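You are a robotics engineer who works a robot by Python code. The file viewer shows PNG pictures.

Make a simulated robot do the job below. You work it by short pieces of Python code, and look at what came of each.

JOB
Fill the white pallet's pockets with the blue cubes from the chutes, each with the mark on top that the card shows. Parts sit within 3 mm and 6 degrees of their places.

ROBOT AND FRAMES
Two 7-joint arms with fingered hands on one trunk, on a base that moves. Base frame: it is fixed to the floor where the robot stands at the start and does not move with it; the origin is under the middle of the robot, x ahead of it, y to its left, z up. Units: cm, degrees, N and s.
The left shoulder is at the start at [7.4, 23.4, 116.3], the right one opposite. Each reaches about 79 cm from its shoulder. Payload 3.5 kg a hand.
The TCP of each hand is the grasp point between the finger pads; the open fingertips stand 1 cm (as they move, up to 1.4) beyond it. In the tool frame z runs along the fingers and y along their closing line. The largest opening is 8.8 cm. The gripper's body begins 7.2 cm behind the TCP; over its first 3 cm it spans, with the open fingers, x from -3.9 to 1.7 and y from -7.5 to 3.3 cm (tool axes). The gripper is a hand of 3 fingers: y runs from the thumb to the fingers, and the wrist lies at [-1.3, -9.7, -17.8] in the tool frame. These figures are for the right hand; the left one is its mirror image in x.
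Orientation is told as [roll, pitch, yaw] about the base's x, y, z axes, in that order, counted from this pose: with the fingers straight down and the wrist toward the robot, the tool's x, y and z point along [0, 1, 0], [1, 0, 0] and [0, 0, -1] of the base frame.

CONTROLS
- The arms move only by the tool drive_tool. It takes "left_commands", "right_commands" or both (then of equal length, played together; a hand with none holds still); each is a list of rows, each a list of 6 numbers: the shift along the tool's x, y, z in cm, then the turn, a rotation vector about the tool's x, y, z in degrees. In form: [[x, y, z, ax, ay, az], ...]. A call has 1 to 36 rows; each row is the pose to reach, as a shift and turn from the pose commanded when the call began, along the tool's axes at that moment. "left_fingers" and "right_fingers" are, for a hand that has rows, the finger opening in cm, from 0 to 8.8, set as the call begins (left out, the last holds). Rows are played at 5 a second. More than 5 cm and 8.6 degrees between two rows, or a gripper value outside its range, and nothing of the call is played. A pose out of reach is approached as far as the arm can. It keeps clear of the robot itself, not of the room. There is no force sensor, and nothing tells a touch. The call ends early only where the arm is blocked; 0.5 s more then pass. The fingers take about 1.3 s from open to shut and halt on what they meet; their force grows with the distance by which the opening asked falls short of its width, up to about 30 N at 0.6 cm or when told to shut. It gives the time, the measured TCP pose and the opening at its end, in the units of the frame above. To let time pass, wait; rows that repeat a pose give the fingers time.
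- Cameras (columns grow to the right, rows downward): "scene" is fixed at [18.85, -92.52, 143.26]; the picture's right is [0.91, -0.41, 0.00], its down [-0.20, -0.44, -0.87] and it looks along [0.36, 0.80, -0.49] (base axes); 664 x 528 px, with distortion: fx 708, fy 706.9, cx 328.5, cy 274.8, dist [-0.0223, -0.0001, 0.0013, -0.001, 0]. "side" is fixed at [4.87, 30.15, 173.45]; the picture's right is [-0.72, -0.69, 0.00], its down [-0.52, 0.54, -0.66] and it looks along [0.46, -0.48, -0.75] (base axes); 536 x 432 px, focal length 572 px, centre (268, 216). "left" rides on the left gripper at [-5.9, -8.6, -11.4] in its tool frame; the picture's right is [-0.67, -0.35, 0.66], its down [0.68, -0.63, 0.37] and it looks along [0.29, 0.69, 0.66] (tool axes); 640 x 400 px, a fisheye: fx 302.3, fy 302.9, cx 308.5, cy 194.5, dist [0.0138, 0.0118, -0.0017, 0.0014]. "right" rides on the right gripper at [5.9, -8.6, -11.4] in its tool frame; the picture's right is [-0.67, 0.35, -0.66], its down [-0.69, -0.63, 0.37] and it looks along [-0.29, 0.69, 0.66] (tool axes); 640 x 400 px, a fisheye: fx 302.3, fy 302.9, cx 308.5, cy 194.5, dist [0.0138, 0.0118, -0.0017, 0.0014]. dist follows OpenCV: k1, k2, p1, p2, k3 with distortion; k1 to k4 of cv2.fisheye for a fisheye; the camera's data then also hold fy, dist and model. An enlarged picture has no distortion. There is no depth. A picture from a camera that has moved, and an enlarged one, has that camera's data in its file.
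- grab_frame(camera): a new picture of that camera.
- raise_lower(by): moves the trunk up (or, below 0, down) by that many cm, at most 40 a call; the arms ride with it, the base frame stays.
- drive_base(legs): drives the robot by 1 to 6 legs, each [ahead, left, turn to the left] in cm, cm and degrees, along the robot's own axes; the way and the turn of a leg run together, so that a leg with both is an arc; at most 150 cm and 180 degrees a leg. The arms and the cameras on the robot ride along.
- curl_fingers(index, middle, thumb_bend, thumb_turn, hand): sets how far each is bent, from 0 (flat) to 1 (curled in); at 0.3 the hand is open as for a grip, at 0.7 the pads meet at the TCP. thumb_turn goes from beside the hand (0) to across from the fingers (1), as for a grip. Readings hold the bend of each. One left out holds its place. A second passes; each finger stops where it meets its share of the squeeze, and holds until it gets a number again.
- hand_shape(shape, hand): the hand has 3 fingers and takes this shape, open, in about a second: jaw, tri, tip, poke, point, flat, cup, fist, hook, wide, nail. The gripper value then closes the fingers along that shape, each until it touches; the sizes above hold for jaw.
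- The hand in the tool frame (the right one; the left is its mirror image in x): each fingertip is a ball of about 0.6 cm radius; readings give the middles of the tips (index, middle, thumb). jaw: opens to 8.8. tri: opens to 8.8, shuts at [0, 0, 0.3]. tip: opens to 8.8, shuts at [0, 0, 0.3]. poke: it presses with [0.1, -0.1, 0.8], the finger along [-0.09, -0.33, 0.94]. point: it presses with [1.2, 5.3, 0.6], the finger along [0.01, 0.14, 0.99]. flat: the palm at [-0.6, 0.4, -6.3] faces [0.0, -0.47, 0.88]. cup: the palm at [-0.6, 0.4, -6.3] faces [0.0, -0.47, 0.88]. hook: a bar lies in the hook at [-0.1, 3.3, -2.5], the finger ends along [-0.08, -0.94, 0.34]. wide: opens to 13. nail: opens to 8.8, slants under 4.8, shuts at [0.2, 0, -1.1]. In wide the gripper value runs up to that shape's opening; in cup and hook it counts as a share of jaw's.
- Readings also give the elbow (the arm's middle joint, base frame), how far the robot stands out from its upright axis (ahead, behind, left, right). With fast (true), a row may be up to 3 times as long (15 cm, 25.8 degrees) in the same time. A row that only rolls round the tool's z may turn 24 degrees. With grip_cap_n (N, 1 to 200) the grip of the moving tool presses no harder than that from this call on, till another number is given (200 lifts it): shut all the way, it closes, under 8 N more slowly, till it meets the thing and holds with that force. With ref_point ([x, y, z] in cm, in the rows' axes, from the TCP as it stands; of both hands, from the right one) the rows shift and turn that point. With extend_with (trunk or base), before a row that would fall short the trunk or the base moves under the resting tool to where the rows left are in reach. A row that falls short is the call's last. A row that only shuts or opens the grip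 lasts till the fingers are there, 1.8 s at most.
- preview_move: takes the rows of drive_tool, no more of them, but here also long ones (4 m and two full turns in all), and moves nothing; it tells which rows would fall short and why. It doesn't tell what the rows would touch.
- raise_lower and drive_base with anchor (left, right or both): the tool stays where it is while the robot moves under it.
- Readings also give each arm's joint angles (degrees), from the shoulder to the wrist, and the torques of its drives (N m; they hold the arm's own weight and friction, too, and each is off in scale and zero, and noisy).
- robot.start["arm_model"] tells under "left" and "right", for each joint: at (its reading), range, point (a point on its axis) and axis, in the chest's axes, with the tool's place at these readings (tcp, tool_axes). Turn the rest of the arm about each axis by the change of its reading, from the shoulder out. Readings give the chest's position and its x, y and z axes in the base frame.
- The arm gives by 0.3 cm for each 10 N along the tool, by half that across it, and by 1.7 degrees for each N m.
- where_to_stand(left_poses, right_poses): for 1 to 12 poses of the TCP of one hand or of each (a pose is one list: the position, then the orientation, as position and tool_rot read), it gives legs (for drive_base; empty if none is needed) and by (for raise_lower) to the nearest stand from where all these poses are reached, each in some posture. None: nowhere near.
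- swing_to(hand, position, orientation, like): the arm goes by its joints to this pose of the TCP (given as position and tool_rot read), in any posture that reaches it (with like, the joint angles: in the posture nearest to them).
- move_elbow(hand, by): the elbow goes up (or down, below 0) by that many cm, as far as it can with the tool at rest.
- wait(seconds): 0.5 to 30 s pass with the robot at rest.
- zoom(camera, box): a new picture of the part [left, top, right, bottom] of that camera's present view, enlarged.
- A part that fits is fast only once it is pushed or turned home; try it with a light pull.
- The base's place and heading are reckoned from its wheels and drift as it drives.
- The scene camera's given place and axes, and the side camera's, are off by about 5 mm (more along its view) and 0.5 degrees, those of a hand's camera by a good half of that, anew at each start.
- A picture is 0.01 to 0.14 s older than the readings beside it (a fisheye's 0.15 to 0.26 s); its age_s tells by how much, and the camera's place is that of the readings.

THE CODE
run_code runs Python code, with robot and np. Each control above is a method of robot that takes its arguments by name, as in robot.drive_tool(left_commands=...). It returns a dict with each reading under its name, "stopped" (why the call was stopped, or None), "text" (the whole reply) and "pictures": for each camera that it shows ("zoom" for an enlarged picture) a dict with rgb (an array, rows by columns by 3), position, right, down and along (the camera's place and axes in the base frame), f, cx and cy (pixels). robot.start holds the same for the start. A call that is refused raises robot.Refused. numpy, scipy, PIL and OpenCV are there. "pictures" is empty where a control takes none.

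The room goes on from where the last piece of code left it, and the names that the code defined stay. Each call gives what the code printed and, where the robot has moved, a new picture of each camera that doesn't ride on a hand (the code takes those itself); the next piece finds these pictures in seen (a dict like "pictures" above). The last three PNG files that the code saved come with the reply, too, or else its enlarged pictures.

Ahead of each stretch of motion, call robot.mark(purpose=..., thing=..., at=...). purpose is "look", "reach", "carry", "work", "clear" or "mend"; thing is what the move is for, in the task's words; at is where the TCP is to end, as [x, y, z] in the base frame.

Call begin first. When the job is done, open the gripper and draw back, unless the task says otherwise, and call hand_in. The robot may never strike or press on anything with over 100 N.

Request:
begin()

```text
The code runs in /workdir/runs/start0.
time: 0.0
left_position: [53.63, 21.8, 120.86]
left_tool_rot: [0.0, 0.1, -0.1]
left_finger_gap: 8.77
left_shape: jaw
left_bend: [0.3, 0.3, 0.3, 0.97]
left_fingertips: [[-0.43, 4.86, 0.21], [0.86, 4.99, 0.39], [0.01, -5.02, 0.11]]
left_joint angles: [100.1, 69.8, -50.3, 98.9, 118.5, -116.1, 89.2]
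left_joint torques: [11.31, 3.66, 5.41, -1.04, -0.19, 0.04, 0.03]
left_elbow: [28.2, 43.21, 125.21]
right_position: [52.22, -20.48, 121.85]
right_tool_rot: [0.0, 0.1, 0.0]
right_finger_gap: 8.72
right_shape: jaw
right_bend: [0.3, 0.3, 0.3, 0.97]
right_fingertips: [[0.52, 4.87, 0.21], [-0.97, 4.99, 0.23], [0.02, -5.04, -0.03]]
right_joint angles: [115.7, 74.0, -69.9, 101.1, -124.5, 104.6, -158.6]
right_joint torques: [14.39, 1.39, 4.94, -1.95, -0.39, -0.37, 0.1]
right_elbow: [25.94, -43.21, 130.1]
trunk travel left (down, up): [-22.5, 23.0]
robot x, y, heading: [0.0, -0.27, -0.1]
stands out: [60.0, 23.0, 50.5, 49.8]
chest position: [1.58, 0.06, 114.8]
chest axes: [[0.9897, 0.0, -0.1431], [0.0, 1.0, 0.0], [0.1431, 0.0, 0.9897]]
at 0 s; pictures: scene, side
```

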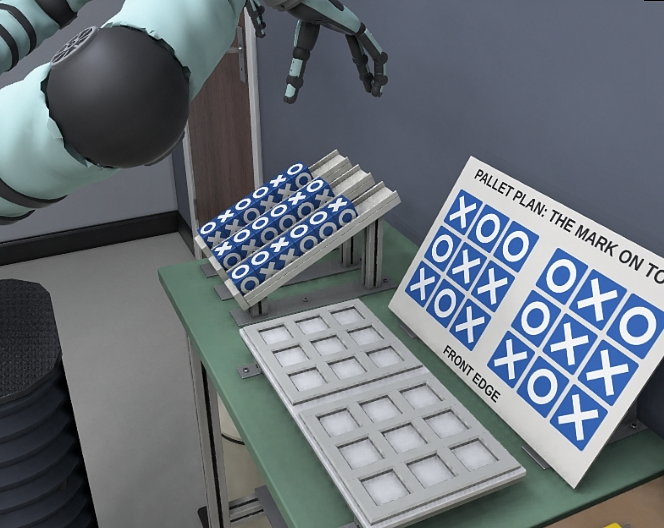

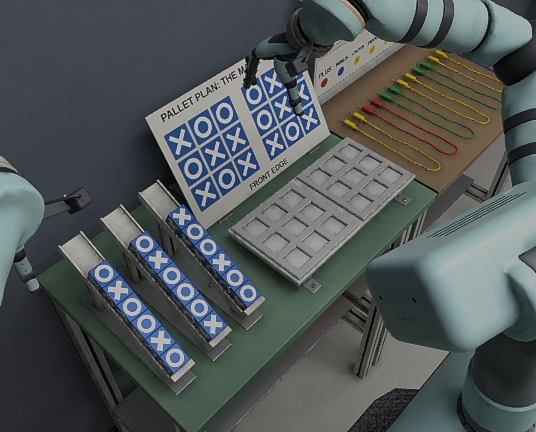

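```python
import numpy as np, cv2, json
from PIL import Image
print(robot.start.keys())
for k,v in robot.start['pictures'].items():
    print(k,{a:b for a,b in v.items() if a!='rgb'})
print(robot.start['arm_model'])
print(robot.start['text'])
z=robot.zoom(camera='scene',box=[180,130,420,330]); Image.fromarray(z['pictures']['zoom']['rgb']).save('a.png')
print({a:b for a,b in z['pictures']['zoom'].items() if a!='rgb'},z['pictures']['zoom']['rgb'].shape)
z=robot.zoom(camera='side',box=[40,170,290,410]); Image.fromarray(z['pictures']['zoom']['rgb']).save('b.png')
z=robot.zoom(camera='scene',box=[380,140,664,500]); Image.fromarray(z['pictures']['zoom']['rgb']).save('c.png')
```

```text
dict_keys(['stopped', 'text', 'time', 'left_position', 'left_tool_rot', 'left_finger_gap', 'left_shape', 'left_bend', 'left_fingertips', 'left_joint angles', 'left_joint torques', 'left_elbow', 'right_position', 'right_tool_rot', 'right_finger_gap', 'right_shape', 'right_bend', 'right_fingertips', 'right_joint angles', 'right_joint torques', 'right_elbow', 'trunk travel left (down, up)', 'robot x, y, heading', 'stands out', 'chest position', 'chest axes', 'pictures', 'arm_model'])
scene {'position': array([ 18.85, -92.52, 143.26]), 'right': array([ 0.9106, -0.4132,  0.    ]), 'down': array([-0.2011, -0.4432, -0.8736]), 'along': array([ 0.361 ,  0.7955, -0.4867]), 'f': 708.0, 'cx': 328.5, 'cy': 274.8, 'fy': 706.9, 'dist': array([-0.0223, -0.0001,  0.0013, -0.001 ,  0.    ]), 'model': 'radial', 'age_s': 0.091}
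right {'position': array([ 43.66, -14.45, 133.36]), 'right': array([ 0.3497, -0.6699,  0.655 ]), 'down': array([-0.6296, -0.6857, -0.3652]), 'along': array([ 0.6938, -0.2847, -0.6615]), 'f': 302.3, 'cx': 308.5, 'cy': 194.5, 'fy': 302.9, 'dist': array([ 0.0138,  0.0118, -0.0017,  0.0014]), 'model': 'fisheye', 'age_s': 0.234}
left {'position': array([ 44.99,  16.12, 132.35]), 'right': array([-0.3491, -0.6712, -0.6539]), 'down': array([-0.6307,  0.6844, -0.3657]), 'along': array([ 0.693 ,  0.2848, -0.6623]), 'f': 302.3, 'cx': 308.5, 'cy': 194.5, 'fy': 302.9, 'dist': array([ 0.0138,  0.0118, -0.0017,  0.0014]), 'model': 'fisheye', 'age_s': 0.225}
side {'position': array([  4.87,  30.15, 173.45]), 'right': array([-0.7224, -0.6915,  0.    ]), 'down': array([-0.5184,  0.5416, -0.6618]), 'along': array([ 0.4576, -0.478 , -0.7497]), 'f': 572.5, 'cx': 268.0, 'cy': 216.0, 'age_s': 0.085}
{'left': {'at': [100.08, 69.79, -50.27, 98.86, 118.52, -116.1, 89.17], 'range': [[-66.0, 170.0], [-23.0, 147.0], [-147.0, 147.0], [2.0, 144.0], [-164.0, 164.0], [-164.0, 164.0], [-172.0, 172.0]], 'point': [[3.6, 17.3, 0.08], [5.55, 23.35, 2.32], [10.95, 29.92, 5.38], [24.94, 43.34, 14.15], [30.42, 38.09, 20.01], [38.01, 23.17, 29.89], [41.92, 23.17, 26.03]], 'axis': [[0.001, -0.9553, -0.2955], [-0.1782, -0.291, 0.94], [-0.5968, -0.7276, -0.3383], [0.6371, -0.1733, -0.751], [-0.3901, 0.7679, -0.5081], [-0.9643, -0.0134, -0.2644], [-0.7114, -0.0001, 0.7028]], 'slides': [False, False, False, False, False, False, False], 'tcp': [50.17, 21.9, 13.7], 'tool_axes': [[-0.0007, 1.0, -0.0005], [0.9894, 0.0007, 0.1451], [0.1451, -0.0004, -0.9894]]}, 'right': {'at': [115.71, 74.01, -69.9, 101.07, -124.48, 104.6, -158.61], 'range': [[-66.0, 170.0], [-23.0, 147.0], [-147.0, 147.0], [2.0, 144.0], [-164.0, 164.0],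 [-164.0, 164.0], [-172.0, 172.0]], 'point': [[3.6, -17.3, 0.08], [5.39, -23.2, 2.81], [9.83, -29.79, 7.11], [21.8, -43.19, 18.5], [27.64, -37.46, 23.51], [36.44, -21.71, 30.73], [40.36, -21.71, 26.86]], 'axis': [[-0.001, -0.9553, 0.2955], [0.4367, -0.2662, -0.8593], [0.4915, -0.7294, 0.4758], [-0.669, 0.0335, 0.7425], [0.4528, 0.8106, 0.3713], [0.1337, 0.8063, -0.5762], [0.7114, 0.0001, -0.7028]], 'slides': [False, False, False, False, False, False, False], 'tcp': [48.61, -20.44, 14.54], 'tool_axes': [[-0.0001, 1.0, 0.0001], [0.9894, 0.0001, 0.1451], [0.1451, 0.0001, -0.9894]]}}
time: 0.0
left_position: [53.63, 21.8, 120.86]
left_tool_rot: [0.0, 0.1, -0.1]
left_finger_gap: 8.77
left_shape: jaw
left_bend: [0.3, 0.3, 0.3, 0.97]
left_fingertips: [[-0.43, 4.86, 0.21], [0.86, 4.99, 0.39], [0.01, -5.02, 0.11]]
left_joint angles: [100.1, 69.8, -50.3, 98.9, 118.5, -116.1, 89.2]
left_joint torques: [11.31, 3.66, 5.41, -1.04, -0.19, 0.04, 0.03]
left_elbow: [28.2, 43.21, 125.21]
right_position: [52.22, -20.48, 121.85]
right_tool_rot: [0.0, 0.1, 0.0]
right_finger_gap: 8.72
right_shape: jaw
right_bend: [0.3, 0.3, 0.3, 0.97]
right_fingertips: [[0.52, 4.87, 0.21], [-0.97, 4.99, 0.23], [0.02, -5.04, -0.03]]
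right_joint angles: [115.7, 74.0, -69.9, 101.1, -124.5, 104.6, -158.6]
right_joint torques: [14.39, 1.39, 4.94, -1.95, -0.39, -0.37, 0.1]
right_elbow: [25.94, -43.21, 130.1]
trunk travel left (down, up): [-22.5, 23.0]
robot x, y, heading: [0.0, -0.27, -0.1]
stands out: [60.0, 23.0, 50.5, 49.8]
chest position: [1.58, 0.06, 114.8]
chest axes: [[0.9897, 0.0, -0.1431], [0.0, 1.0, 0.0], [0.1431, 0.0, 0.9897]]
{'position': array([ 18.85, -92.52, 143.26]), 'right': array([ 0.9106, -0.4132,  0.    ]), 'down': array([-0.2011, -0.4432, -0.8736]), 'along': array([ 0.361 ,  0.7955, -0.4867]), 'f': 1846.4, 'cx': 406.3, 'cy': 379.1, 'age_s': 0.091} (524, 664, 3)
at 0 s; pictures: a.png, b.png, c.png
```

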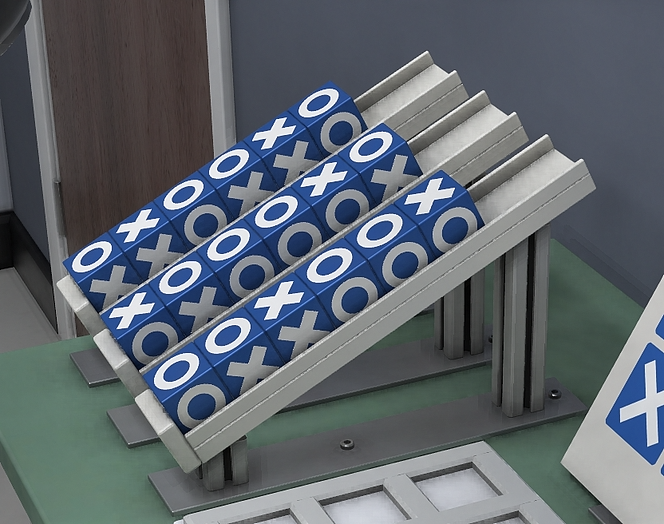

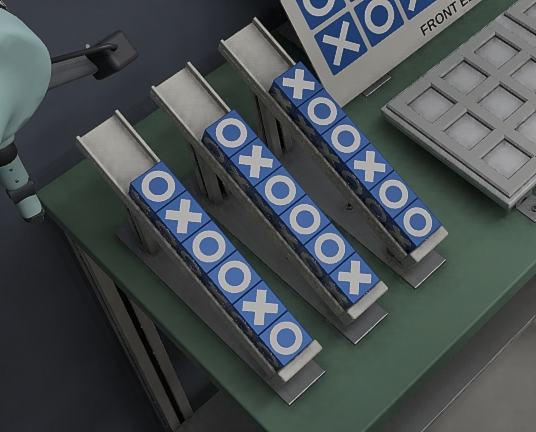

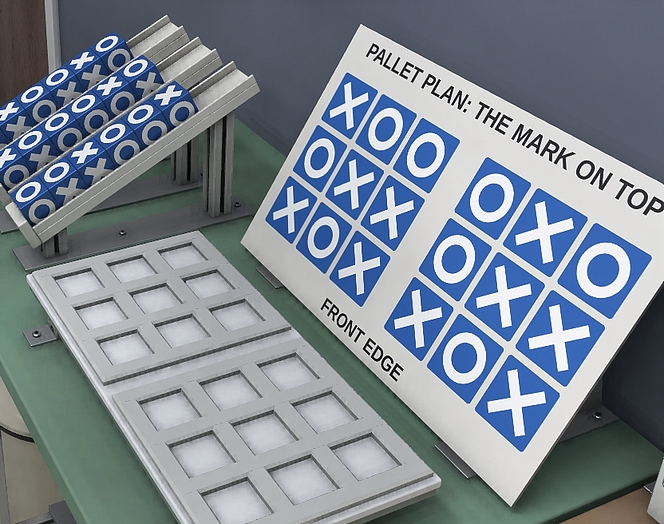

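```python
def save(p,n): Image.fromarray(p['rgb']).save(n)
L0=robot.grab_frame(camera='left')['pictures']['left']; save(L0,'a.png')
R0=robot.grab_frame(camera='right')['pictures']['right']; save(R0,'b.png')
z=robot.zoom(camera='side',box=[215,120,425,300]); save(z['pictures']['zoom'],'c.png')
```

```text
at 0 s; pictures: a.png, b.png, c.png
```

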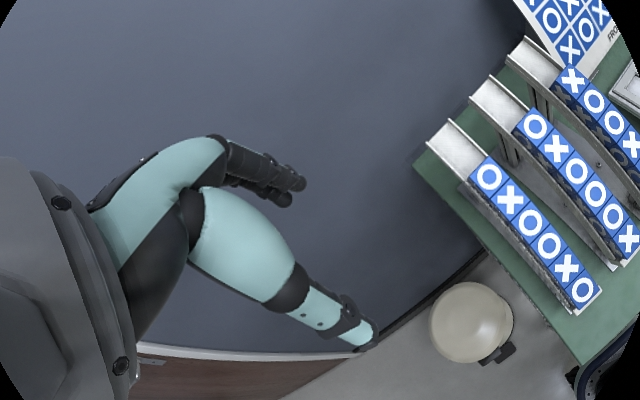

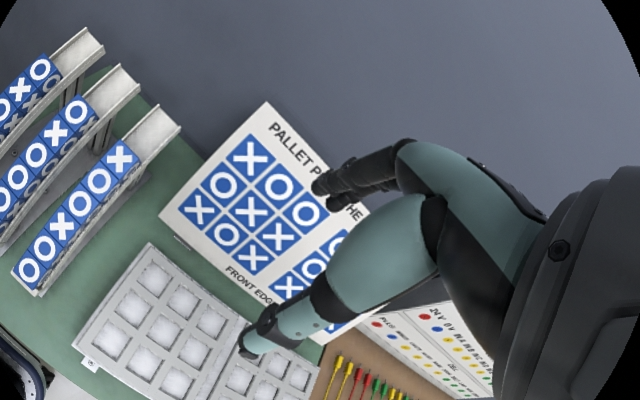

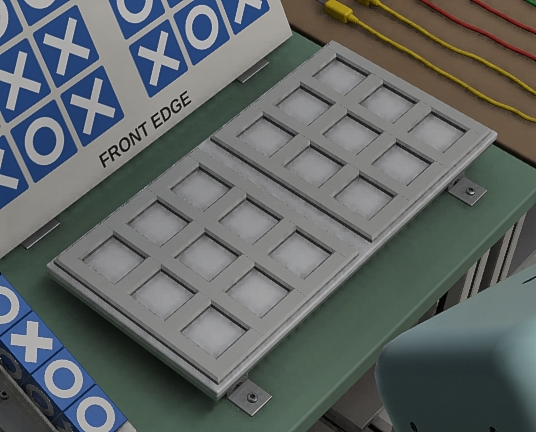

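```python
def zoom(cam,box,n=None):
    p=robot.zoom(camera=cam,box=box)['pictures']['zoom']
    if n: save(p,n)
    return p
Zs1=zoom('scene',[230,285,430,420],'a.png')
Zs2=zoom('scene',[280,360,540,528],'b.png')
Zr1=zoom('right',[60,230,330,400],'c.png')
for p in (Zs1,Zs2,Zr1): print({a:b for a,b in p.items() if a!='rgb'},p['rgb'].shape)
```

```text
{'position': array([ 18.85, -92.52, 143.26]), 'right': array([ 0.9106, -0.4132,  0.    ]), 'down': array([-0.2011, -0.4432, -0.8736]), 'along': array([ 0.361 ,  0.7955, -0.4867]), 'f': 2348.7, 'cx': 326.7, 'cy': 3.4, 'age_s': 0.091} (524, 664, 3)
{'position': array([ 18.85, -92.52, 143.26]), 'right': array([ 0.9106, -0.4132,  0.    ]), 'down': array([-0.2011, -0.4432, -0.8736]), 'along': array([ 0.361 ,  0.7955, -0.4867]), 'f': 1800.1, 'cx': 123.3, 'cy': -170.3, 'age_s': 0.091} (524, 664, 3)
{'position': array([ 43.66, -14.45, 133.36]), 'right': array([ 0.3497, -0.6699,  0.655 ]), 'down': array([-0.6296, -0.6857, -0.3652]), 'along': array([ 0.6938, -0.2847, -0.6615]), 'f': 461.3, 'cx': 601.3, 'cy': 44.4, 'age_s': 0.234} (640, 640, 3)
at 0 s; pictures: a.png, b.png, c.png
```

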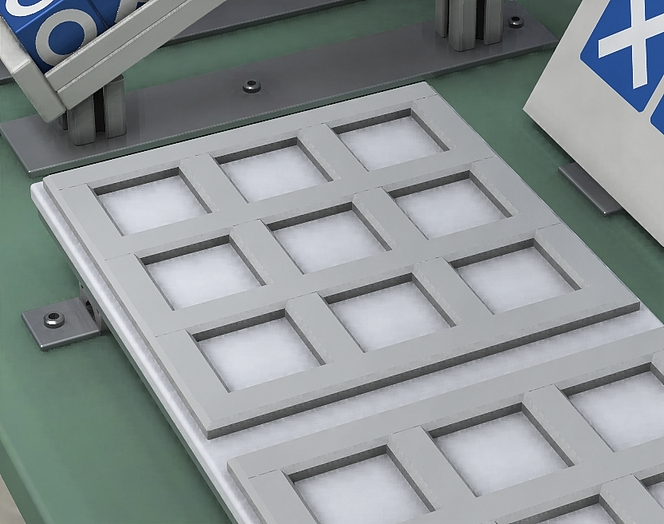

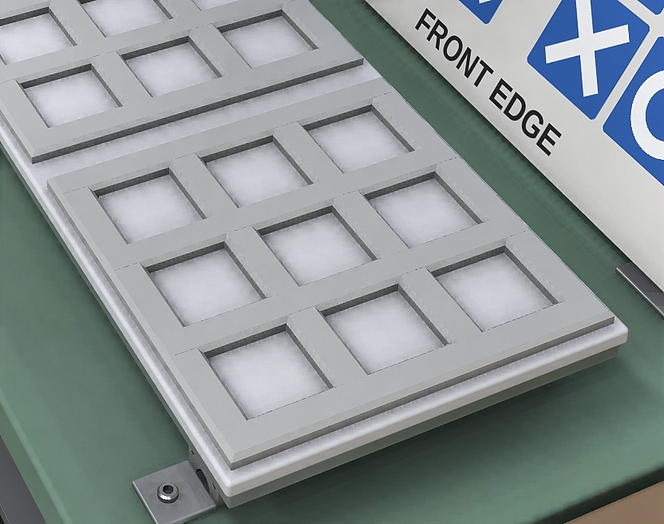

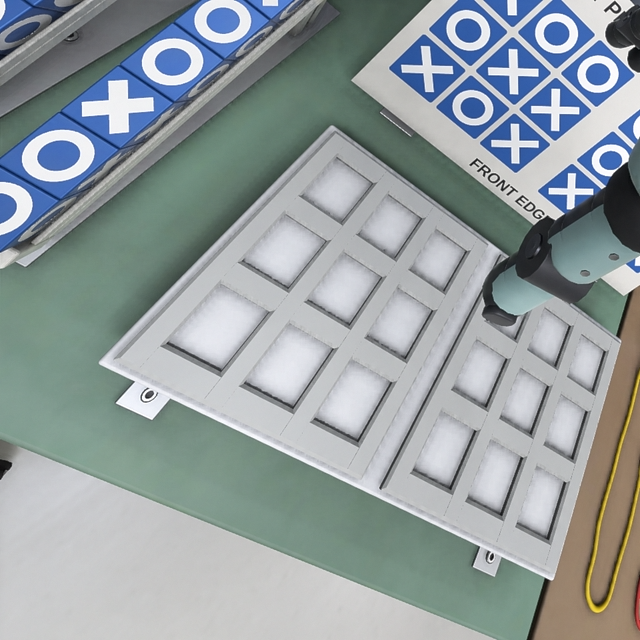

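```python
from scipy.spatial.transform import Rotation as Rot
from scipy.optimize import least_squares
def camR(p): 
    M=np.array([p['right'],p['down'],p['along']],float)
    u,s,vt=np.linalg.svd(M); return u@vt
def proj(p,X):
    X=np.atleast_2d(np.array(X,float)); c=(X-p['position'])@camR(p).T
    fx=p['f']; fy=p.get('fy',fx); m=p.get('model')
    x=c[:,0]/c[:,2]; y=c[:,1]/c[:,2]
    if m=='fisheye':
        r=np.hypot(c[:,0],c[:,1]); th=np.arctan2(r,c[:,2]); k=p['dist']
        td=th*(1+k[0]*th**2+k[1]*th**4+k[2]*th**6+k[3]*th**8)
        x=td*c[:,0]/np.maximum(r,1e-9); y=td*c[:,1]/np.maximum(r,1e-9)
    elif m=='radial':
        k1,k2,p1,p2,k3=p['dist']; r2=x*x+y*y; g=1+k1*r2+k2*r2**2+k3*r2**3
        x,y=x*g+2*p1*x*y+p2*(r2+2*x*x), y*g+p1*(r2+2*y*y)+2*p2*x*y
    return np.stack([fx*x+p['cx'],fy*y+p['cy']],1)
def ray(p,uv):
    fx=p['f']; fy=p.get('fy',fx); m=p.get('model')
    K=np.array([[fx,0,p['cx']],[0,fy,p['cy']],[0,0,1]]); uv=np.array(uv,float).reshape(1,1,2)
    if m=='fisheye':
        x=(uv[0,0,0]-p['cx'])/fx; y=(uv[0,0,1]-p['cy'])/fy; td=np.hypot(x,y); th=td; k=p['dist']
        for _ in range(20): th=td/(1+k[0]*th**2+k[1]*th**4+k[2]*th**6+k[3]*th**8)
        d=np.array([np.sin(th)*x/td,np.sin(th)*y/td,np.cos(th)])
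    else:
        if m=='radial': x,y=cv2.undistortPoints(uv,K,np.array(p['dist']))[0,0]
        else: x=(uv[0,0,0]-p['cx'])/fx; y=(uv[0,0,1]-p['cy'])/fy
        d=np.array([x,y,1])
    d=camR(p).T@d; return d/np.linalg.norm(d)
def tri(obs):
    A=np.zeros((3,3)); b=np.zeros(3)
    for p,uv in obs:
        d=ray(p,uv); M=np.eye(3)-np.outer(d,d); A+=M; b+=M@p['position']
    X=np.linalg.solve(A,b)
    return X,[round(float(np.linalg.norm(np.cross(X-p['position'],ray(p,uv)))),2) for p,uv in obs]
def onz(p,uv,z):
    d=ray(p,uv); return p['position']+d*(z-p['position'][2])/d[2]
np.set_printoptions(precision=2,suppress=True,linewidth=160)
S0=robot.start['pictures']['scene']; D0=robot.start['pictures']['side']
Zd1=zoom('side',[215,120,425,300]); Zd2=zoom('side',[40,170,290,410]); Zs3=zoom('scene',[180,130,420,330])
print('pallet')
print(tri([(Zs1,(88,186)),(Zd1,(214,359)),(Zr1,(162,346))]))
print(tri([(Zs1,(413,104)),(Zd1,(79,262)),(Zr1,(336,155))]))
print(tri([(Zs2,(247,421)),(Zd1,(467,131)),(Zr1,(548,541))]))
print(tri([(Zs2,(559,302)),(Zd1,(336,56)),(Zr1,(604,350))]))
print('cubes')
for a,b in [((92,258),(287,338)),((318,103),(158,185)),((132,312),(354,277)),((371,146),(230,134)),((178,371),(417,222)),((430,196),(298,83))]:
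    print(tri([(Zs3,a),(Zd2,b)]))
```

```text
pallet
(array([ 42.49, -16.98,  91.1 ]), [0.13, 0.18, 0.27])
(array([ 56.82, -16.79,  90.93]), [0.45, 0.23, 0.28])
(array([ 43.03, -50.17,  90.65]), [0.15, 0.18, 0.3])
(array([ 57.32, -49.96,  90.61]), [0.35, 0.06, 0.4])
cubes
(array([43.8 ,  9.94, 94.03]), [0.15, 0.15])
(array([ 59.16,  10.18, 101.65]), [0.22, 0.22])
(array([44.01,  2.02, 93.96]), [0.08, 0.08])
(array([ 59.34,   2.37, 101.52]), [0.31, 0.31])
(array([44.17, -5.93, 93.93]), [0.13, 0.13])
(array([ 59.49,  -5.78, 101.52]), [0.23, 0.23])
at 0 s; pictures: 011_zoom.png, 012_zoom.png, 013_zoom.png
```

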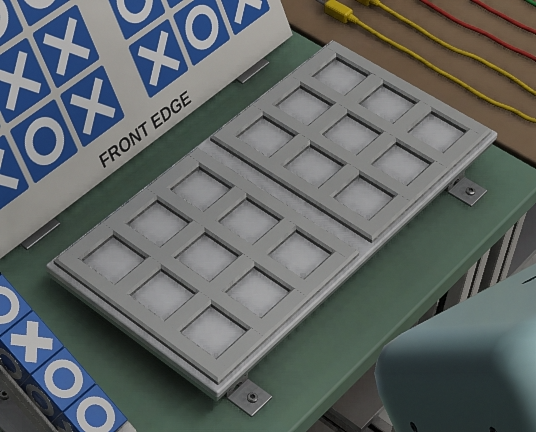

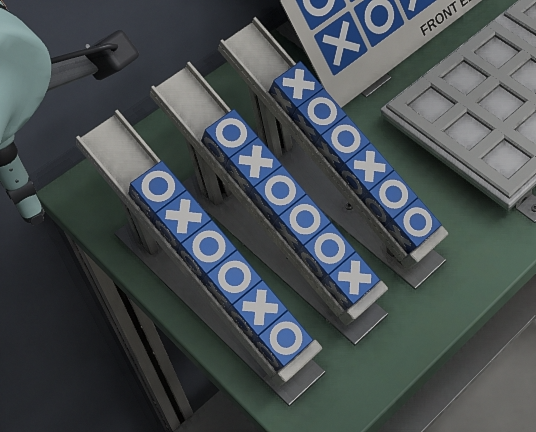

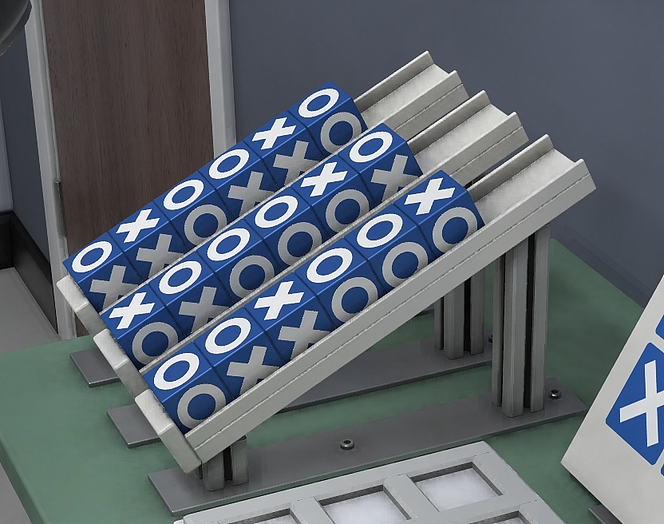

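```python
def gam(p,n,g=0.5):
    Image.fromarray((255*(p['rgb']/255.)**g).astype(np.uint8)).save(n)
Zl1=zoom('left',[450,50,640,330]); gam(Zl1,'a.png',0.7)
Zd3=zoom('side',[80,250,200,390]); gam(Zd3,'b.png')
Zd4=zoom('side',[150,195,275,335]); gam(Zd4,'c.png')
```

```text
at 0 s; pictures: a.png, b.png, c.png
```

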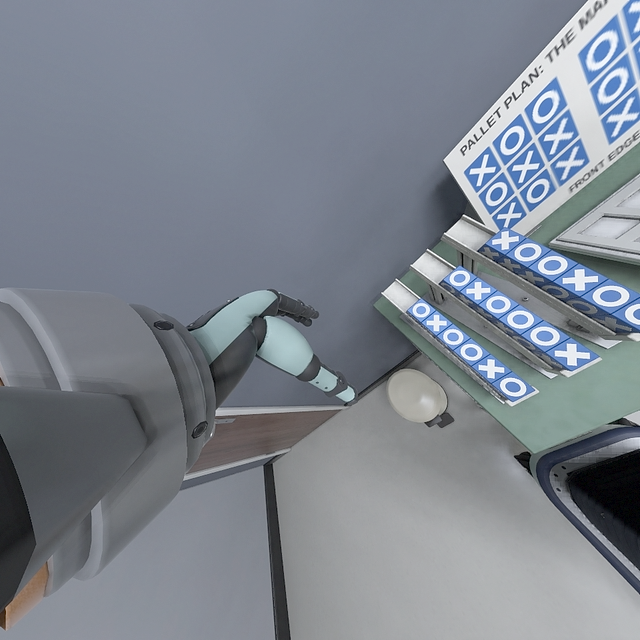

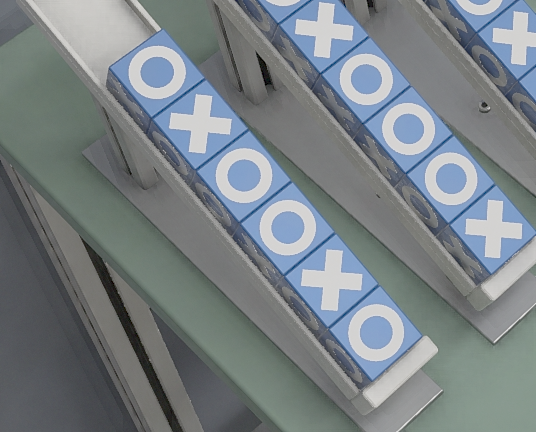

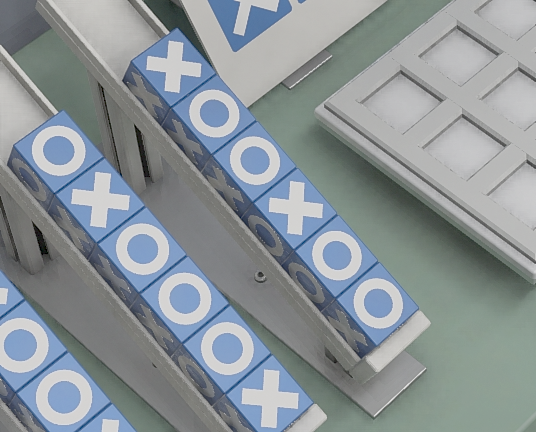

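```python
Z=zoom('scene',[190,215,290,315],'a.png')
Zh=zoom('scene',[260,0,410,115],'b.png')
Zh2=zoom('side',[225,0,365,120],'c.png')
```

```text
at 0 s; pictures: a.png, b.png, c.png
```

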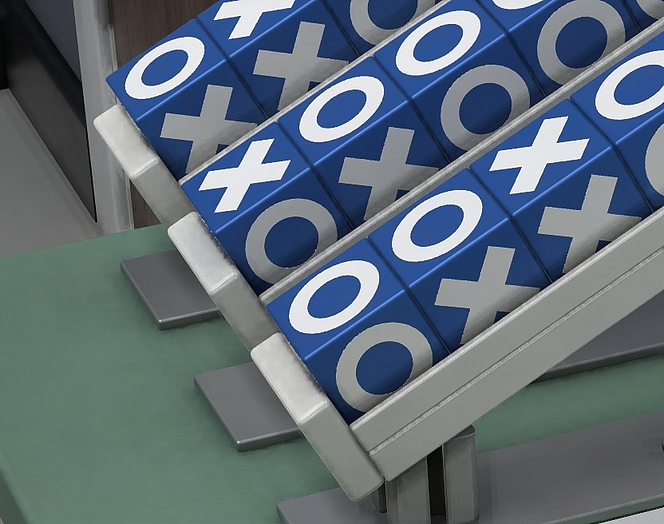

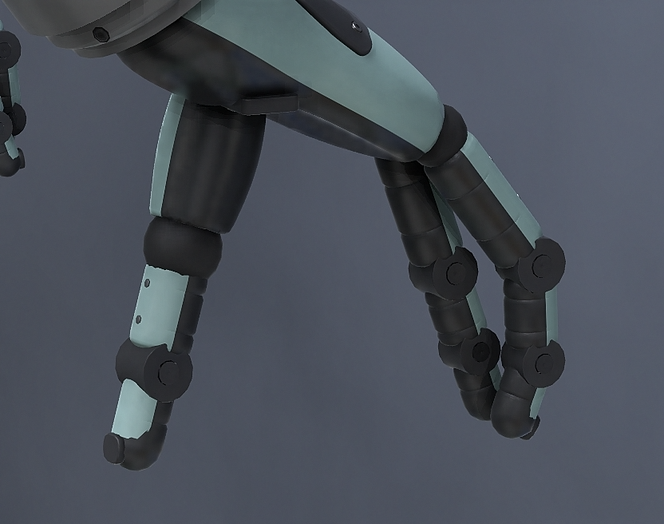

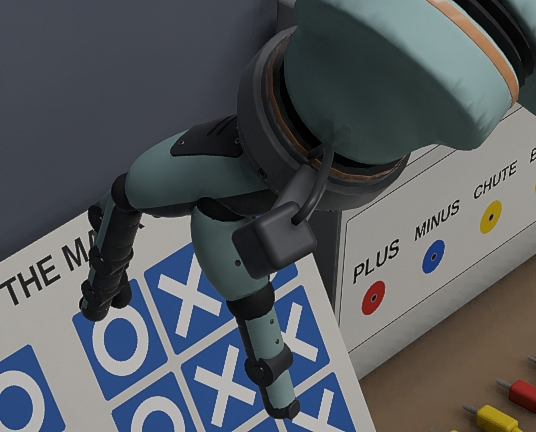

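```python
def rect(p,O,ex,ey,w,h,s):
    # image: columns along ex, rows along ey, centred on O; w,h in cm; s px/cm
    a=(np.arange(int(w*s))+0.5)/s-w/2; b=(np.arange(int(h*s))+0.5)/s-h/2
    A,B=np.meshgrid(a,b); X=np.array(O)+A[...,None]*np.array(ex)+B[...,None]*np.array(ey)
    uv=proj(p,X.reshape(-1,3)).reshape(A.shape+(2,)).astype(np.float32)
    return cv2.remap(p['rgb'],uv[...,0],uv[...,1],cv2.INTER_CUBIC)
Zs4=zoom('scene',[235,290,535,528])
ims=[rect(p,[50,-33.5,90.85],[0,-1,0],[-1,0,0],40,20,25) for p in (Zs4,Zd1,Zr1)]
for i,n in zip(ims,'abc'): Image.fromarray(i).save(n+'.png')
```

```text
at 0 s; pictures: a.png, b.png, c.png
```

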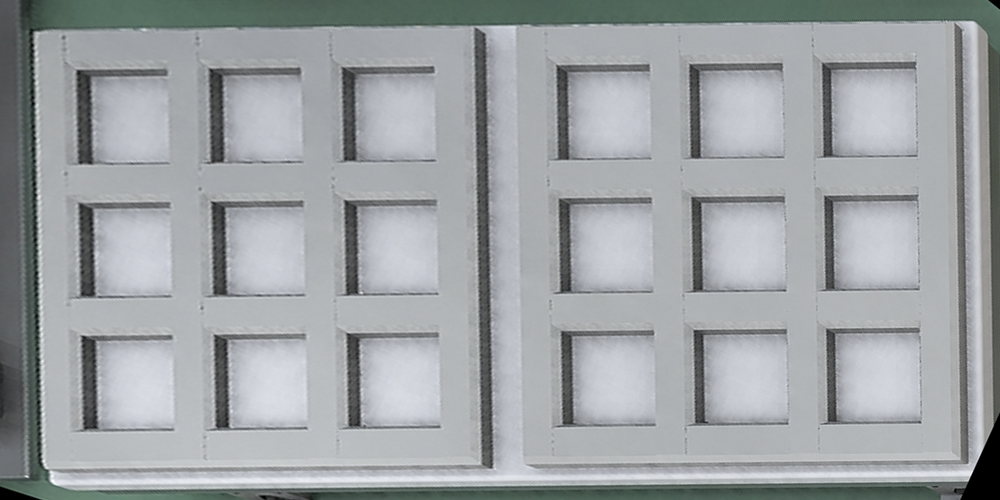

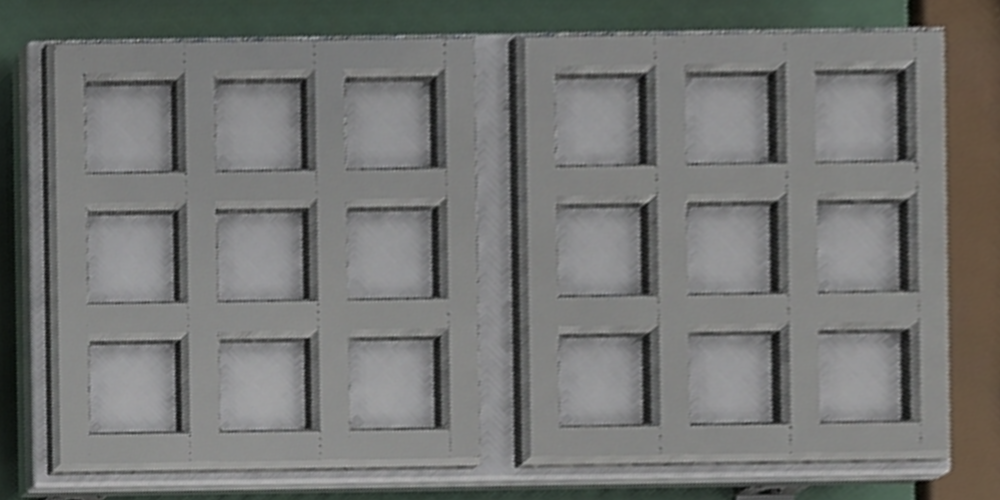

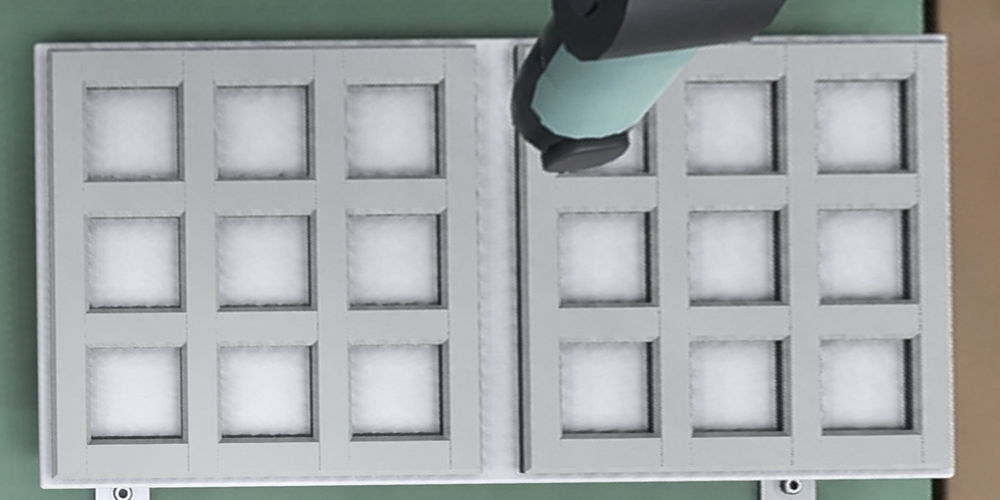

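```python
from scipy import ndimage as ndi
# card rough
Zc=zoom('scene',[380,140,664,500])
for a,b in [((348,104),(181,141)),((291,210),(204,194))]:
    print(tri([(Zc,a),(D0,b)]))
print(tri([(S0,(462,210)),(D0,(181,141)),(R0,(250,159))]))
print(tri([(S0,(423,286)),(D0,(204,194)),(R0,(199,209))]))
print(tri([(S0,(468,323)),(D0,(246,165)),(R0,(256,255))]))
print(tri([(S0,(577,417)),(D0,(311,117))]))
print(tri([(S0,(511,358)),(D0,(274,145)),(R0,(288,287))]))
def findmark(p,O,ex,ey,size,s=20,margin=1.5):
    # returns the 3D point on the plane, kind, quality
    w=size*margin
    im=rect(p,O,ex,ey,w,w,s).astype(float)
    n=im.shape[0]; ch=ndi.gaussian_filter(im[...,0],0.7)
    c0=int(n/2-size*s*0.45); c1=int(n/2+size*s*0.45)
    lo,hi=np.percentile(ch[c0:c1,c0:c1],[15,88])
    if hi-lo<15: return None
    m=ch>(lo+hi)/2; lab,k=ndi.label(m); best=None
    for i in range(1,k+1):
        mm=lab==i; ar=mm.sum()/(size*s)**2
        if ar<0.15 or ar>0.6: continue
        if mm[0].any() or mm[-1].any() or mm[:,0].any() or mm[:,-1].any(): continue
        cy,cx=ndi.center_of_mass(mm); d=np.hypot(cy-n/2+.5,cx-n/2+.5)
        if best is None or d<best[0]: best=(d,cx,cy,mm,ar)
    if best is None: return None
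    d,cx,cy,mm,ar=best
    M=np.array([[-1,0,2*cx],[0,-1,2*cy]],float); r=cv2.warpAffine(mm.astype(np.float32),M,(n,n))>0.5
    iou=(r&mm).sum()/(r|mm).sum()
    kind='X' if mm[int(round(cy)),int(round(cx))] else 'O'
    X=np.array(O)+np.array(ex)*((cx+.5)/s-w/2)+np.array(ey)*((cy+.5)/s-w/2)
    return X,kind,iou,ar
```

```text
(array([ 73.21, -17.47, 102.63]), [0.35, 0.35])
(array([ 67.82, -17.28,  92.1 ]), [0.19, 0.19])
(array([ 73.01, -17.43, 102.62]), [0.59, 0.2, 0.39])
(array([ 67.72, -17.39,  91.86]), [0.27, 0.06, 0.3])
(array([ 67.75, -28.94,  92.28]), [0.2, 0.38, 0.25])
(array([ 67.95, -49.54,  92.36]), [0.11, 0.11])
(array([ 67.84, -37.44,  91.97]), [0.59, 0.18, 0.43])
at 0 s; pictures: 021_zoom.png
```

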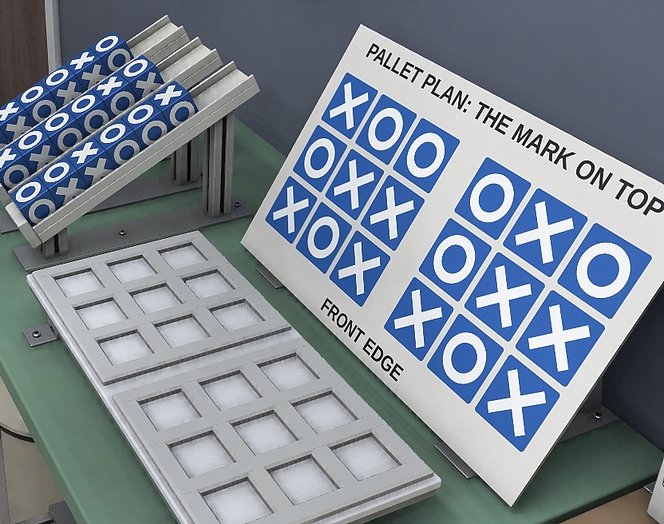

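```python
P={'px':49.8,'py':-24.0,'pyaw':0.7,'pz':90.3,'pp':5.25,'pg':18.9,'pa':1.82,'ph':0.35,
   'cx':44.0,'cy':2.0,'cz':93.95,'cyaw':0.7,'csl':26.4,'cp':3.42,'cl':7.95,'cdA':0,'cdC':0,
   'kx':67.8,'ky':-17.3,'kz':92.0,'kyaw':0.5,'ktl':26.5,'kp':5.85,'kg':20.4}
for c in ('scene','side','left','right'):
    for i in range(6): P[f'{c}{i}']=0.
def Rz(a): return Rot.from_euler('z',a,degrees=True).as_matrix()
def Ry(a): return Rot.from_euler('y',a,degrees=True).as_matrix()
def pocket(P,row,col):   # row 0 = back, col 0 = left ; floor centre
    g=col//3
    return np.array([P['px'],P['py'],P['pz']])+Rz(P['pyaw'])@np.array([(1-row)*P['pp'],-((col%3-1)*P['pp']+g*P['pg']),0])
def chuteR(P): return Rz(P['cyaw'])@Ry(-P['csl'])   # columns: uphill, left, normal
def cubetop(P,lane,k):  # lane 'A','B','C'; k 1..6
    o={'A':P['cl']+P['cdA'],'B':0,'C':-P['cl']}[lane]
    return np.array([P['cx'],P['cy'],P['cz']])+chuteR(P)@np.array([(k-1)*P['cp'],o,0])
def cardR(P): return Rz(P['kyaw'])@Ry(-(90-P['ktl']))
def cardpt(P,row,col):
    return np.array([P['kx'],P['ky'],P['kz']])+cardR(P)@np.array([(2-row)*P['kp'],-((col%3)*P['kp']+(col//3)*P['kg']),0])
def cor(p,cam,P_=None,shot=None):
    P_=P_ or P
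    d=np.array([P_[f'{cam}{i}'] for i in range(6)])
    if shot is not None and f'{shot}_0' in P_: d=d+np.array([P_[f'{shot}_{i}'] for i in range(6)])
    R=camR(p); q=dict(p); q['position']=p['position']+R.T@d[:3]
    R2=Rot.from_rotvec(np.radians(d[3:])).as_matrix()@R
    q['right'],q['down'],q['along']=R2; return q
TOP={'A':'OXOOXO','B':'XOOOXO','C':'OOXOOX'}
CARD=['XOOOXO','OXXOXX','XOXXOX']
present={(l,k) for l in 'ABC' for k in range(1,7)}
empty={(r,c) for r in range(3) for c in range(6)}
def inimg(q,X,m=4):
    X=np.atleast_2d(X)
    if ((X-q['position'])@np.array(q['along'])<=0.5).any(): return False
    uv=proj(q,X); h,w=q['rgb'].shape[:2]
    return bool(((uv[:,0]>m)&(uv[:,0]<w-m)&(uv[:,1]>m)&(uv[:,1]<h-m)).all())
def pedge(P,r,c,side,lvl,t):
    R=Rz(P['pyaw']); n=R@np.array([[1,0,0],[0,1,0],[-1,0,0],[0,-1,0]][side]); e=np.cross([0,0,1],n)
    return pocket(P,r,c)+n*P['pa']+e*t+np.array([0,0,lvl*P['ph']]),n,e
def detect(e,tol=0.25):
    p,cam=e['p'],e['cam']; q=cor(p,cam,shot=e.get('shot')); obs=[]
    R=chuteR(P)
    for l,k in e['present']:
        O=cubetop(P,l,k)
        if not inimg(q,[O+R@np.array([a,b,0])*1.5 for a in(-1,1) for b in (-1,1)],0): continue
        f=findmark(q,O,-R[:,1],-R[:,0],3.4,margin=1.4)
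        if f and f[1]==TOP[l][k-1] and f[2]>0.85: obs.append(('c',l,k,proj(q,f[0])[0]))
    R=cardR(P)
    for r in range(3):
        for c in range(6):
            O=cardpt(P,r,c)
            if not inimg(q,[O+R@np.array([a,b,0])*2.4 for a in(-1,1) for b in (-1,1)],0): continue
            f=findmark(q,O,-R[:,1],-R[:,0],5.4,s=14,margin=1.2)
            if f and f[1]==CARD[r][c] and f[2]>0.88: obs.append(('k',r,c,proj(q,f[0])[0]))
    if tol:
      g=ndi.gaussian_filter(p['rgb'].astype(float).mean(2),0.6)
      for r,c in e['empty']:
        for side in range(4):
            X0,n,ed=pedge(P,r,c,side,0,0); X1=pedge(P,r,c,side,1,0)[0]
            if not inimg(q,[X0+ed*1.5,X0-ed*1.5],8): continue
            v=X0-q['position']; hr=(v@n)/(-v[2])
            if hr<0.3: continue
            u0,u1,ue=proj(q,[X0,X1,X0+ed*0.1]); t=ue-u0; t/=np.linalg.norm(t); nn=np.array([-t[1],t[0]])
            if nn@(u1-u0)<0: nn=-nn
            wpx=nn@(u1-u0)
            if wpx<2.2: continue
            sc=abs(nn@(proj(q,X0+n*0.1)[0]-u0))/0.1
            ss=np.arange(-tol*sc-2,tol*sc+wpx+2,0.25)
            base=proj(q,[X0+ed*a for a in np.linspace(-1.2,1.2,25)])
            pts=base[:,None,:]+ss[None,:,None]*nn
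            pr=ndi.map_coordinates(g,[pts[...,1],pts[...,0]],order=1,mode='nearest')
            prof=np.median(pr,0); d=np.gradient(ndi.gaussian_filter1d(prof,1.5))
            i0=np.argmin(d); 
            if i0+3>=len(d): continue
            i1=i0+np.argmax(d[i0:])
            if abs((ss[i1]-ss[i0])-wpx)>max(1.5,0.45*wpx) or d[i1]<0.8 or -d[i0]<0.8 or i0==0 or i1==len(d)-1: continue
            if prof[i0:i1+1].min()>0.8*prof[0]: continue
            obs.append(('p',(r,c,side,0),nn,u0+nn*ss[i0])); obs.append(('p',(r,c,side,1),nn,u0+nn*ss[i1]))
    e['obs']=obs; return obs
def resid(P,E):
    out=[]
    for e in E:
        q=cor(e['p'],e['cam'],P,e.get('shot')); X=[]
        if not e['obs']: out.append(np.zeros(0)); continue
        for o in e['obs']:
            X.append(cubetop(P,o[1],o[2]) if o[0]=='c' else cardpt(P,o[1],o[2]) if o[0]=='k' else pedge(P,*o[1],0)[0])
        X=np.array(X); uv=proj(q,X); r=[]
        cc=(X-q['position'])@camR(q).T; dist=np.linalg.norm(cc,axis=1)
        sc=dist/q['f'] if q.get('model')=='fisheye' else cc[:,2]**2/dist/q['f']
        for o,u,s in zip(e['obs'],uv,sc):
            if o[0]=='p': r.append(o[2]@(u-o[3])*s)
            else: r+=list((u-o[3])*s)
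        out.append(np.array(r))
    return out
def solve(E,keys=None,sig=0.03):
    keys=keys or list(P)
    def sg(k):
        if k[:-1] in('scene','side'): return 0.5
        if k[:-1] in('left','right'): return 0.3
        if k[0]=='s' and '_' in k: return 0.04 if int(k[-1])<3 else 0.08
        return None
    pk=[(k,sg(k)) for k in keys if sg(k)]
    def f(x):
        Q=dict(P); Q.update(zip(keys,x))
        r=np.concatenate(resid(Q,E))/sig
        r=np.sign(r)*np.sqrt(2*4*(np.sqrt(1+r*r/4)-1))
        return np.concatenate([r,[Q[k]/s for k,s in pk],[Q['cdA']/0.3,Q['cdC']/0.3]])
    s=least_squares(f,[P[k] for k in keys],diff_step=None,method='lm',max_nfev=1500)
    P.update(zip(keys,map(float,s.x)))
    C=np.linalg.pinv(s.jac.T@s.jac); return dict(zip(keys,np.sqrt(np.diag(C))))
def ent(p,cam,shot=None): return {'p':p,'cam':cam,'shot':shot,'present':set(present),'empty':set(empty)}
E=[ent(Zs1,'scene'),ent(Zs2,'scene'),ent(Zs3,'scene'),ent(Zc,'scene'),ent(Zd1,'side'),ent(Zd2,'side'),ent(zoom('side',[140,55,335,230]),'side'),
   ent(R0,'right'),ent(Zr1,'right'),ent(L0,'left')]
for e in E: detect(e,0)
print([len(e['obs']) for e in E])
solve(E,[k for k in P if k[0]!='p'])
for it in range(2):
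    for e in E: detect(e,0.45 if it==0 else 0.2)
    print([len(e['obs']) for e in E])
    sd=solve(E)
print([round(float(np.sqrt(np.mean(r**2))),3) for r in resid(P,E) if len(r)])
for k in P: print(k,round(P[k],3),round(sd[k],3),end=' | ')
```

```text
[0, 0, 18, 33, 6, 19, 14, 21, 10, 16]
[46, 50, 24, 89, 46, 19, 27, 21, 22, 15]
[46, 50, 24, 97, 62, 19, 36, 22, 26, 15]
[0.007, 0.008, 0.01, 0.009, 0.009, 0.006, 0.008, 0.023, 0.026, 0.007]
px 49.789 0.208 | py -24.442 0.202 | pyaw 0.595 0.152 | pz 90.339 0.296 | pp 5.235 0.024 | pg 18.93 0.087 | pa 1.894 0.086 | ph 0.385 0.006 | cx 44.042 0.195 | cy 1.735 0.191 | cz 93.713 0.272 | cyaw 0.611 0.153 | csl 26.029 0.073 | cp 3.42 0.015 | cl 8.048 0.036 | cdA -0.004 0.018 | cdC 0.0 0.3 | kx 67.445 0.238 | ky -17.837 0.207 | kz 92.08 0.278 | kyaw 0.583 0.156 | ktl 29.915 0.108 | kp 5.838 0.026 | kg 20.124 0.088 | scene0 0.239 0.303 | scene1 0.203 0.254 | scene2 0.711 0.376 | scene3 0.18 0.036 | scene4 0.13 0.135 | scene5 -0.244 0.083 | side0 -0.147 0.234 | side1 -0.191 0.208 | side2 -0.466 0.314 | side3 -0.001 0.053 | side4 -0.225 0.109 | side5 -0.151 0.118 | left0 -0.003 0.196 | left1 -0.006 0.201 | left2 -0.148 0.205 | left3 0.106 0.129 | left4 0.063 0.138 | left5 -0.073 0.114 | right0 0.04 0.187 | right1 0.183 0.188 | right2 0.066 0.192 | right3 -0.123 0.115 | right4 -0.499 0.093 | right5 0.001 0.109 |
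at 0 s; pictures: 022_zoom.png
```

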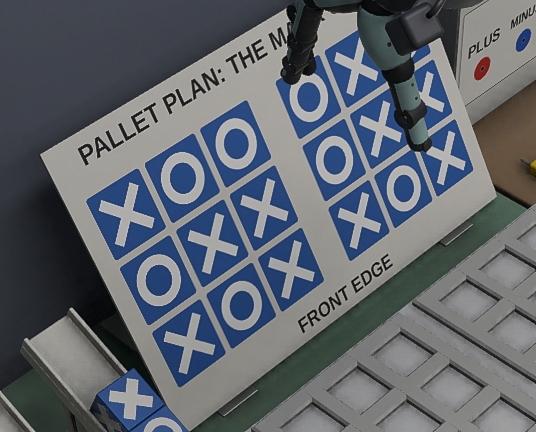

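```python
R00=np.array([[0,1,0],[1,0,0],[0,0,-1.]]).T
def rpy2R(a): return Rot.from_euler('xyz',a,degrees=True).as_matrix()@R00
def R2rpy(R): return Rot.from_matrix(R@R00.T).as_euler('xyz',degrees=True)
ST=dict(robot.start)
def pose(s=None):
    s=s or ST; return np.array(s['right_position'],float),rpy2R(s['right_tool_rot'])
def torows(poses,base=None):
    p0,R0_=base or pose()
    return [list(map(float,np.r_[R0_.T@(p-p0),np.degrees(Rot.from_matrix(R0_.T@R).as_rotvec())])) for p,R in poses]
def graspR(beta=0): return chuteR(P)@Ry(beta)@Rz(90)@R00
def placeR(tilt=0): return Rz(P['pyaw'])@Ry(-tilt)@Rz(90)@R00
n_=chuteR(P)[:,2]
tests={}
for l in 'CA':
    for k in (6,1):
        tests[f'{l}{k}']=(cubetop(P,l,k)-0.5*n_,graspR(0)); tests[f'{l}{k}f']=(cubetop(P,l,k)-0.5*n_,graspR(52))
for r,c in [(0,0),(2,0),(0,5),(2,5)]:
    tests[f'p{r}{c}']=(pocket(P,r,c)+[0,0,2.9],placeR(0)); tests[f'p{r}{c}f']=(pocket(P,r,c)+[0,0,2.9],placeR(38))
mid=(np.array([56,-12,114.]),placeR(0))
for k,v in tests.items():
    r=robot.preview_move(right_commands=torows([mid,v])); print(k,v[0],R2rpy(v[1]),r['text'][:300].replace('\n',' | '))
```

```text
C6 [ 59.71  -6.15 100.77] [-26.03  -0.    90.61] right hand would fall short: row 1, 2 (row 1: joint 7 at its end (1 is at the shoulder); short by 9.0 cm and 68.0 degrees; another posture of the arm reaches the last pose; with extend_with the robot looks for a place from which the rows are in reach) | right fingertips at the last pose, as now bent (
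C6f [ 59.71  -6.15 100.77] [25.97  0.   90.61] right hand would fall short: row 1, 2 (row 1: joint 7 at its end (1 is at the shoulder); short by 9.0 cm and 68.0 degrees; the last pose is in reach with the trunk moved by -10.0 cm; with extend_with the robot looks for a place from which the rows are in reach) | right fingertips at the last pose, as 
C1 [44.35 -6.31 93.26] [-26.03  -0.    90.61] right hand would fall short: row 1, 2 (row 1: joint 7 at its end (1 is at the shoulder); short by 9.0 cm and 68.0 degrees; another posture of the arm reaches the last pose; with extend_with the robot looks for a place from which the rows are in reach) | right fingertips at the last pose, as now bent (
C1f [44.35 -6.31 93.26] [25.97  0.   90.61] right hand would fall short: row 1, 2 (row 1: joint 7 at its end (1 is at the shoulder); short by 9.0 cm and 68.0 degrees; another posture of the arm reaches the last pose; with extend_with the robot looks for a place from which the rows are in reach) | right fingertips at the last pose, as now bent (
A6 [ 59.54   9.95 100.77] [-26.03  -0.    90.61] right hand would fall short: row 1, 2 (row 1: joint 7 at its end (1 is at the shoulder); short by 9.0 cm and 68.0 degrees; another posture of the arm reaches the last pose; with extend_with the robot looks for a place from which the rows are in reach) | right fingertips at the last pose, as now bent (
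A6f [ 59.54   9.95 100.77] [25.97  0.   90.61] right hand would fall short: row 1, 2 (row 1: joint 7 at its end (1 is at the shoulder); short by 9.0 cm and 68.0 degrees; no clear posture reaches the last pose from here; it does with the base 10.0 cm ahead and 0.0 to the left and the trunk moved by -15.0; with extend_with the robot looks for a pl
A1 [44.18  9.78 93.26] [-26.03  -0.    90.61] right hand would fall short: row 1, 2 (row 1: joint 7 at its end (1 is at the shoulder); short by 9.0 cm and 68.0 degrees; another posture of the arm reaches the last pose; with extend_with the robot looks for a place from which the rows are in reach) | right fingertips at the last pose, as now bent (
A1f [44.18  9.78 93.26] [25.97  0.   90.61] right hand would fall short: row 1, 2 (row 1: joint 7 at its end (1 is at the shoulder); short by 9.0 cm and 68.0 degrees; another posture of the arm reaches the last pose; with extend_with the robot looks for a place from which the rows are in reach) | right fingertips at the last pose, as now bent (
p00 [ 54.97 -19.15  93.24] [ 0.   0.  90.6] right hand would fall short: row 1, 2 (row 1: joint 7 at its end (1 is at the shoulder); short by 9.0 cm and 68.0 degrees; another posture of the arm reaches the last pose; with extend_with the robot looks for a place from which the rows are in reach) | right fingertips at the last pose, as now bent (
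p00f [ 54.97 -19.15  93.24] [-38.    0.   90.6] right hand would fall short: row 1, 2 (row 1: joint 7 at its end (1 is at the shoulder); short by 9.0 cm and 68.0 degrees; another posture of the arm reaches the last pose; with extend_with the robot looks for a place from which the rows are in reach) | right fingertips at the last pose, as now bent (
p20 [ 44.5  -19.26  93.24] [ 0.   0.  90.6] right hand would fall short: row 1, 2 (row 1: joint 7 at its end (1 is at the shoulder); short by 9.0 cm and 68.0 degrees; another posture of the arm reaches the last pose; with extend_with the robot looks for a place from which the rows are in reach) | right fingertips at the last pose, as now bent (
p20f [ 44.5  -19.26  93.24] [-38.    0.   90.6] right hand would fall short: row 1, 2 (row 1: joint 7 at its end (1 is at the shoulder); short by 9.0 cm and 68.0 degrees; another posture of the arm reaches the last pose; with extend_with the robot looks for a place from which the rows are in reach) | right fingertips at the last pose, as now bent (
p05 [ 55.27 -48.55  93.24] [ 0.   0.  90.6] right hand would fall short: row 1, 2 (row 1: joint 7 at its end (1 is at the shoulder); short by 9.0 cm and 68.0 degrees; the last pose is in reach with the trunk moved by -5.0 cm; with extend_with the robot looks for a place from which the rows are in reach) | right fingertips at the last pose, as n
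p05f [ 55.27 -48.55  93.24] [-38.    0.   90.6] right hand would fall short: row 1, 2 (row 1: joint 7 at its end (1 is at the shoulder); short by 9.0 cm and 68.0 degrees; another posture of the arm reaches the last pose; with extend_with the robot looks for a place from which the rows are in reach) | right fingertips at the last pose, as now bent (
p25 [ 44.81 -48.66  93.24] [ 0.   0.  90.6] right hand would fall short: row 1, 2 (row 1: joint 7 at its end (1 is at the shoulder); short by 9.0 cm and 68.0 degrees; another posture of the arm reaches the last pose; with extend_with the robot looks for a place from which the rows are in reach) | right fingertips at the last pose, as now bent (
p25f [ 44.81 -48.66  93.24] [-38.    0.   90.6] right hand would fall short: row 1, 2 (row 1: joint 7 at its end (1 is at the shoulder); short by 9.0 cm and 68.0 degrees; another posture of the arm reaches the last pose; with extend_with the robot looks for a place from which the rows are in reach) | right fingertips at the last pose, as now bent (
at 0 s; pictures: scene, side
```

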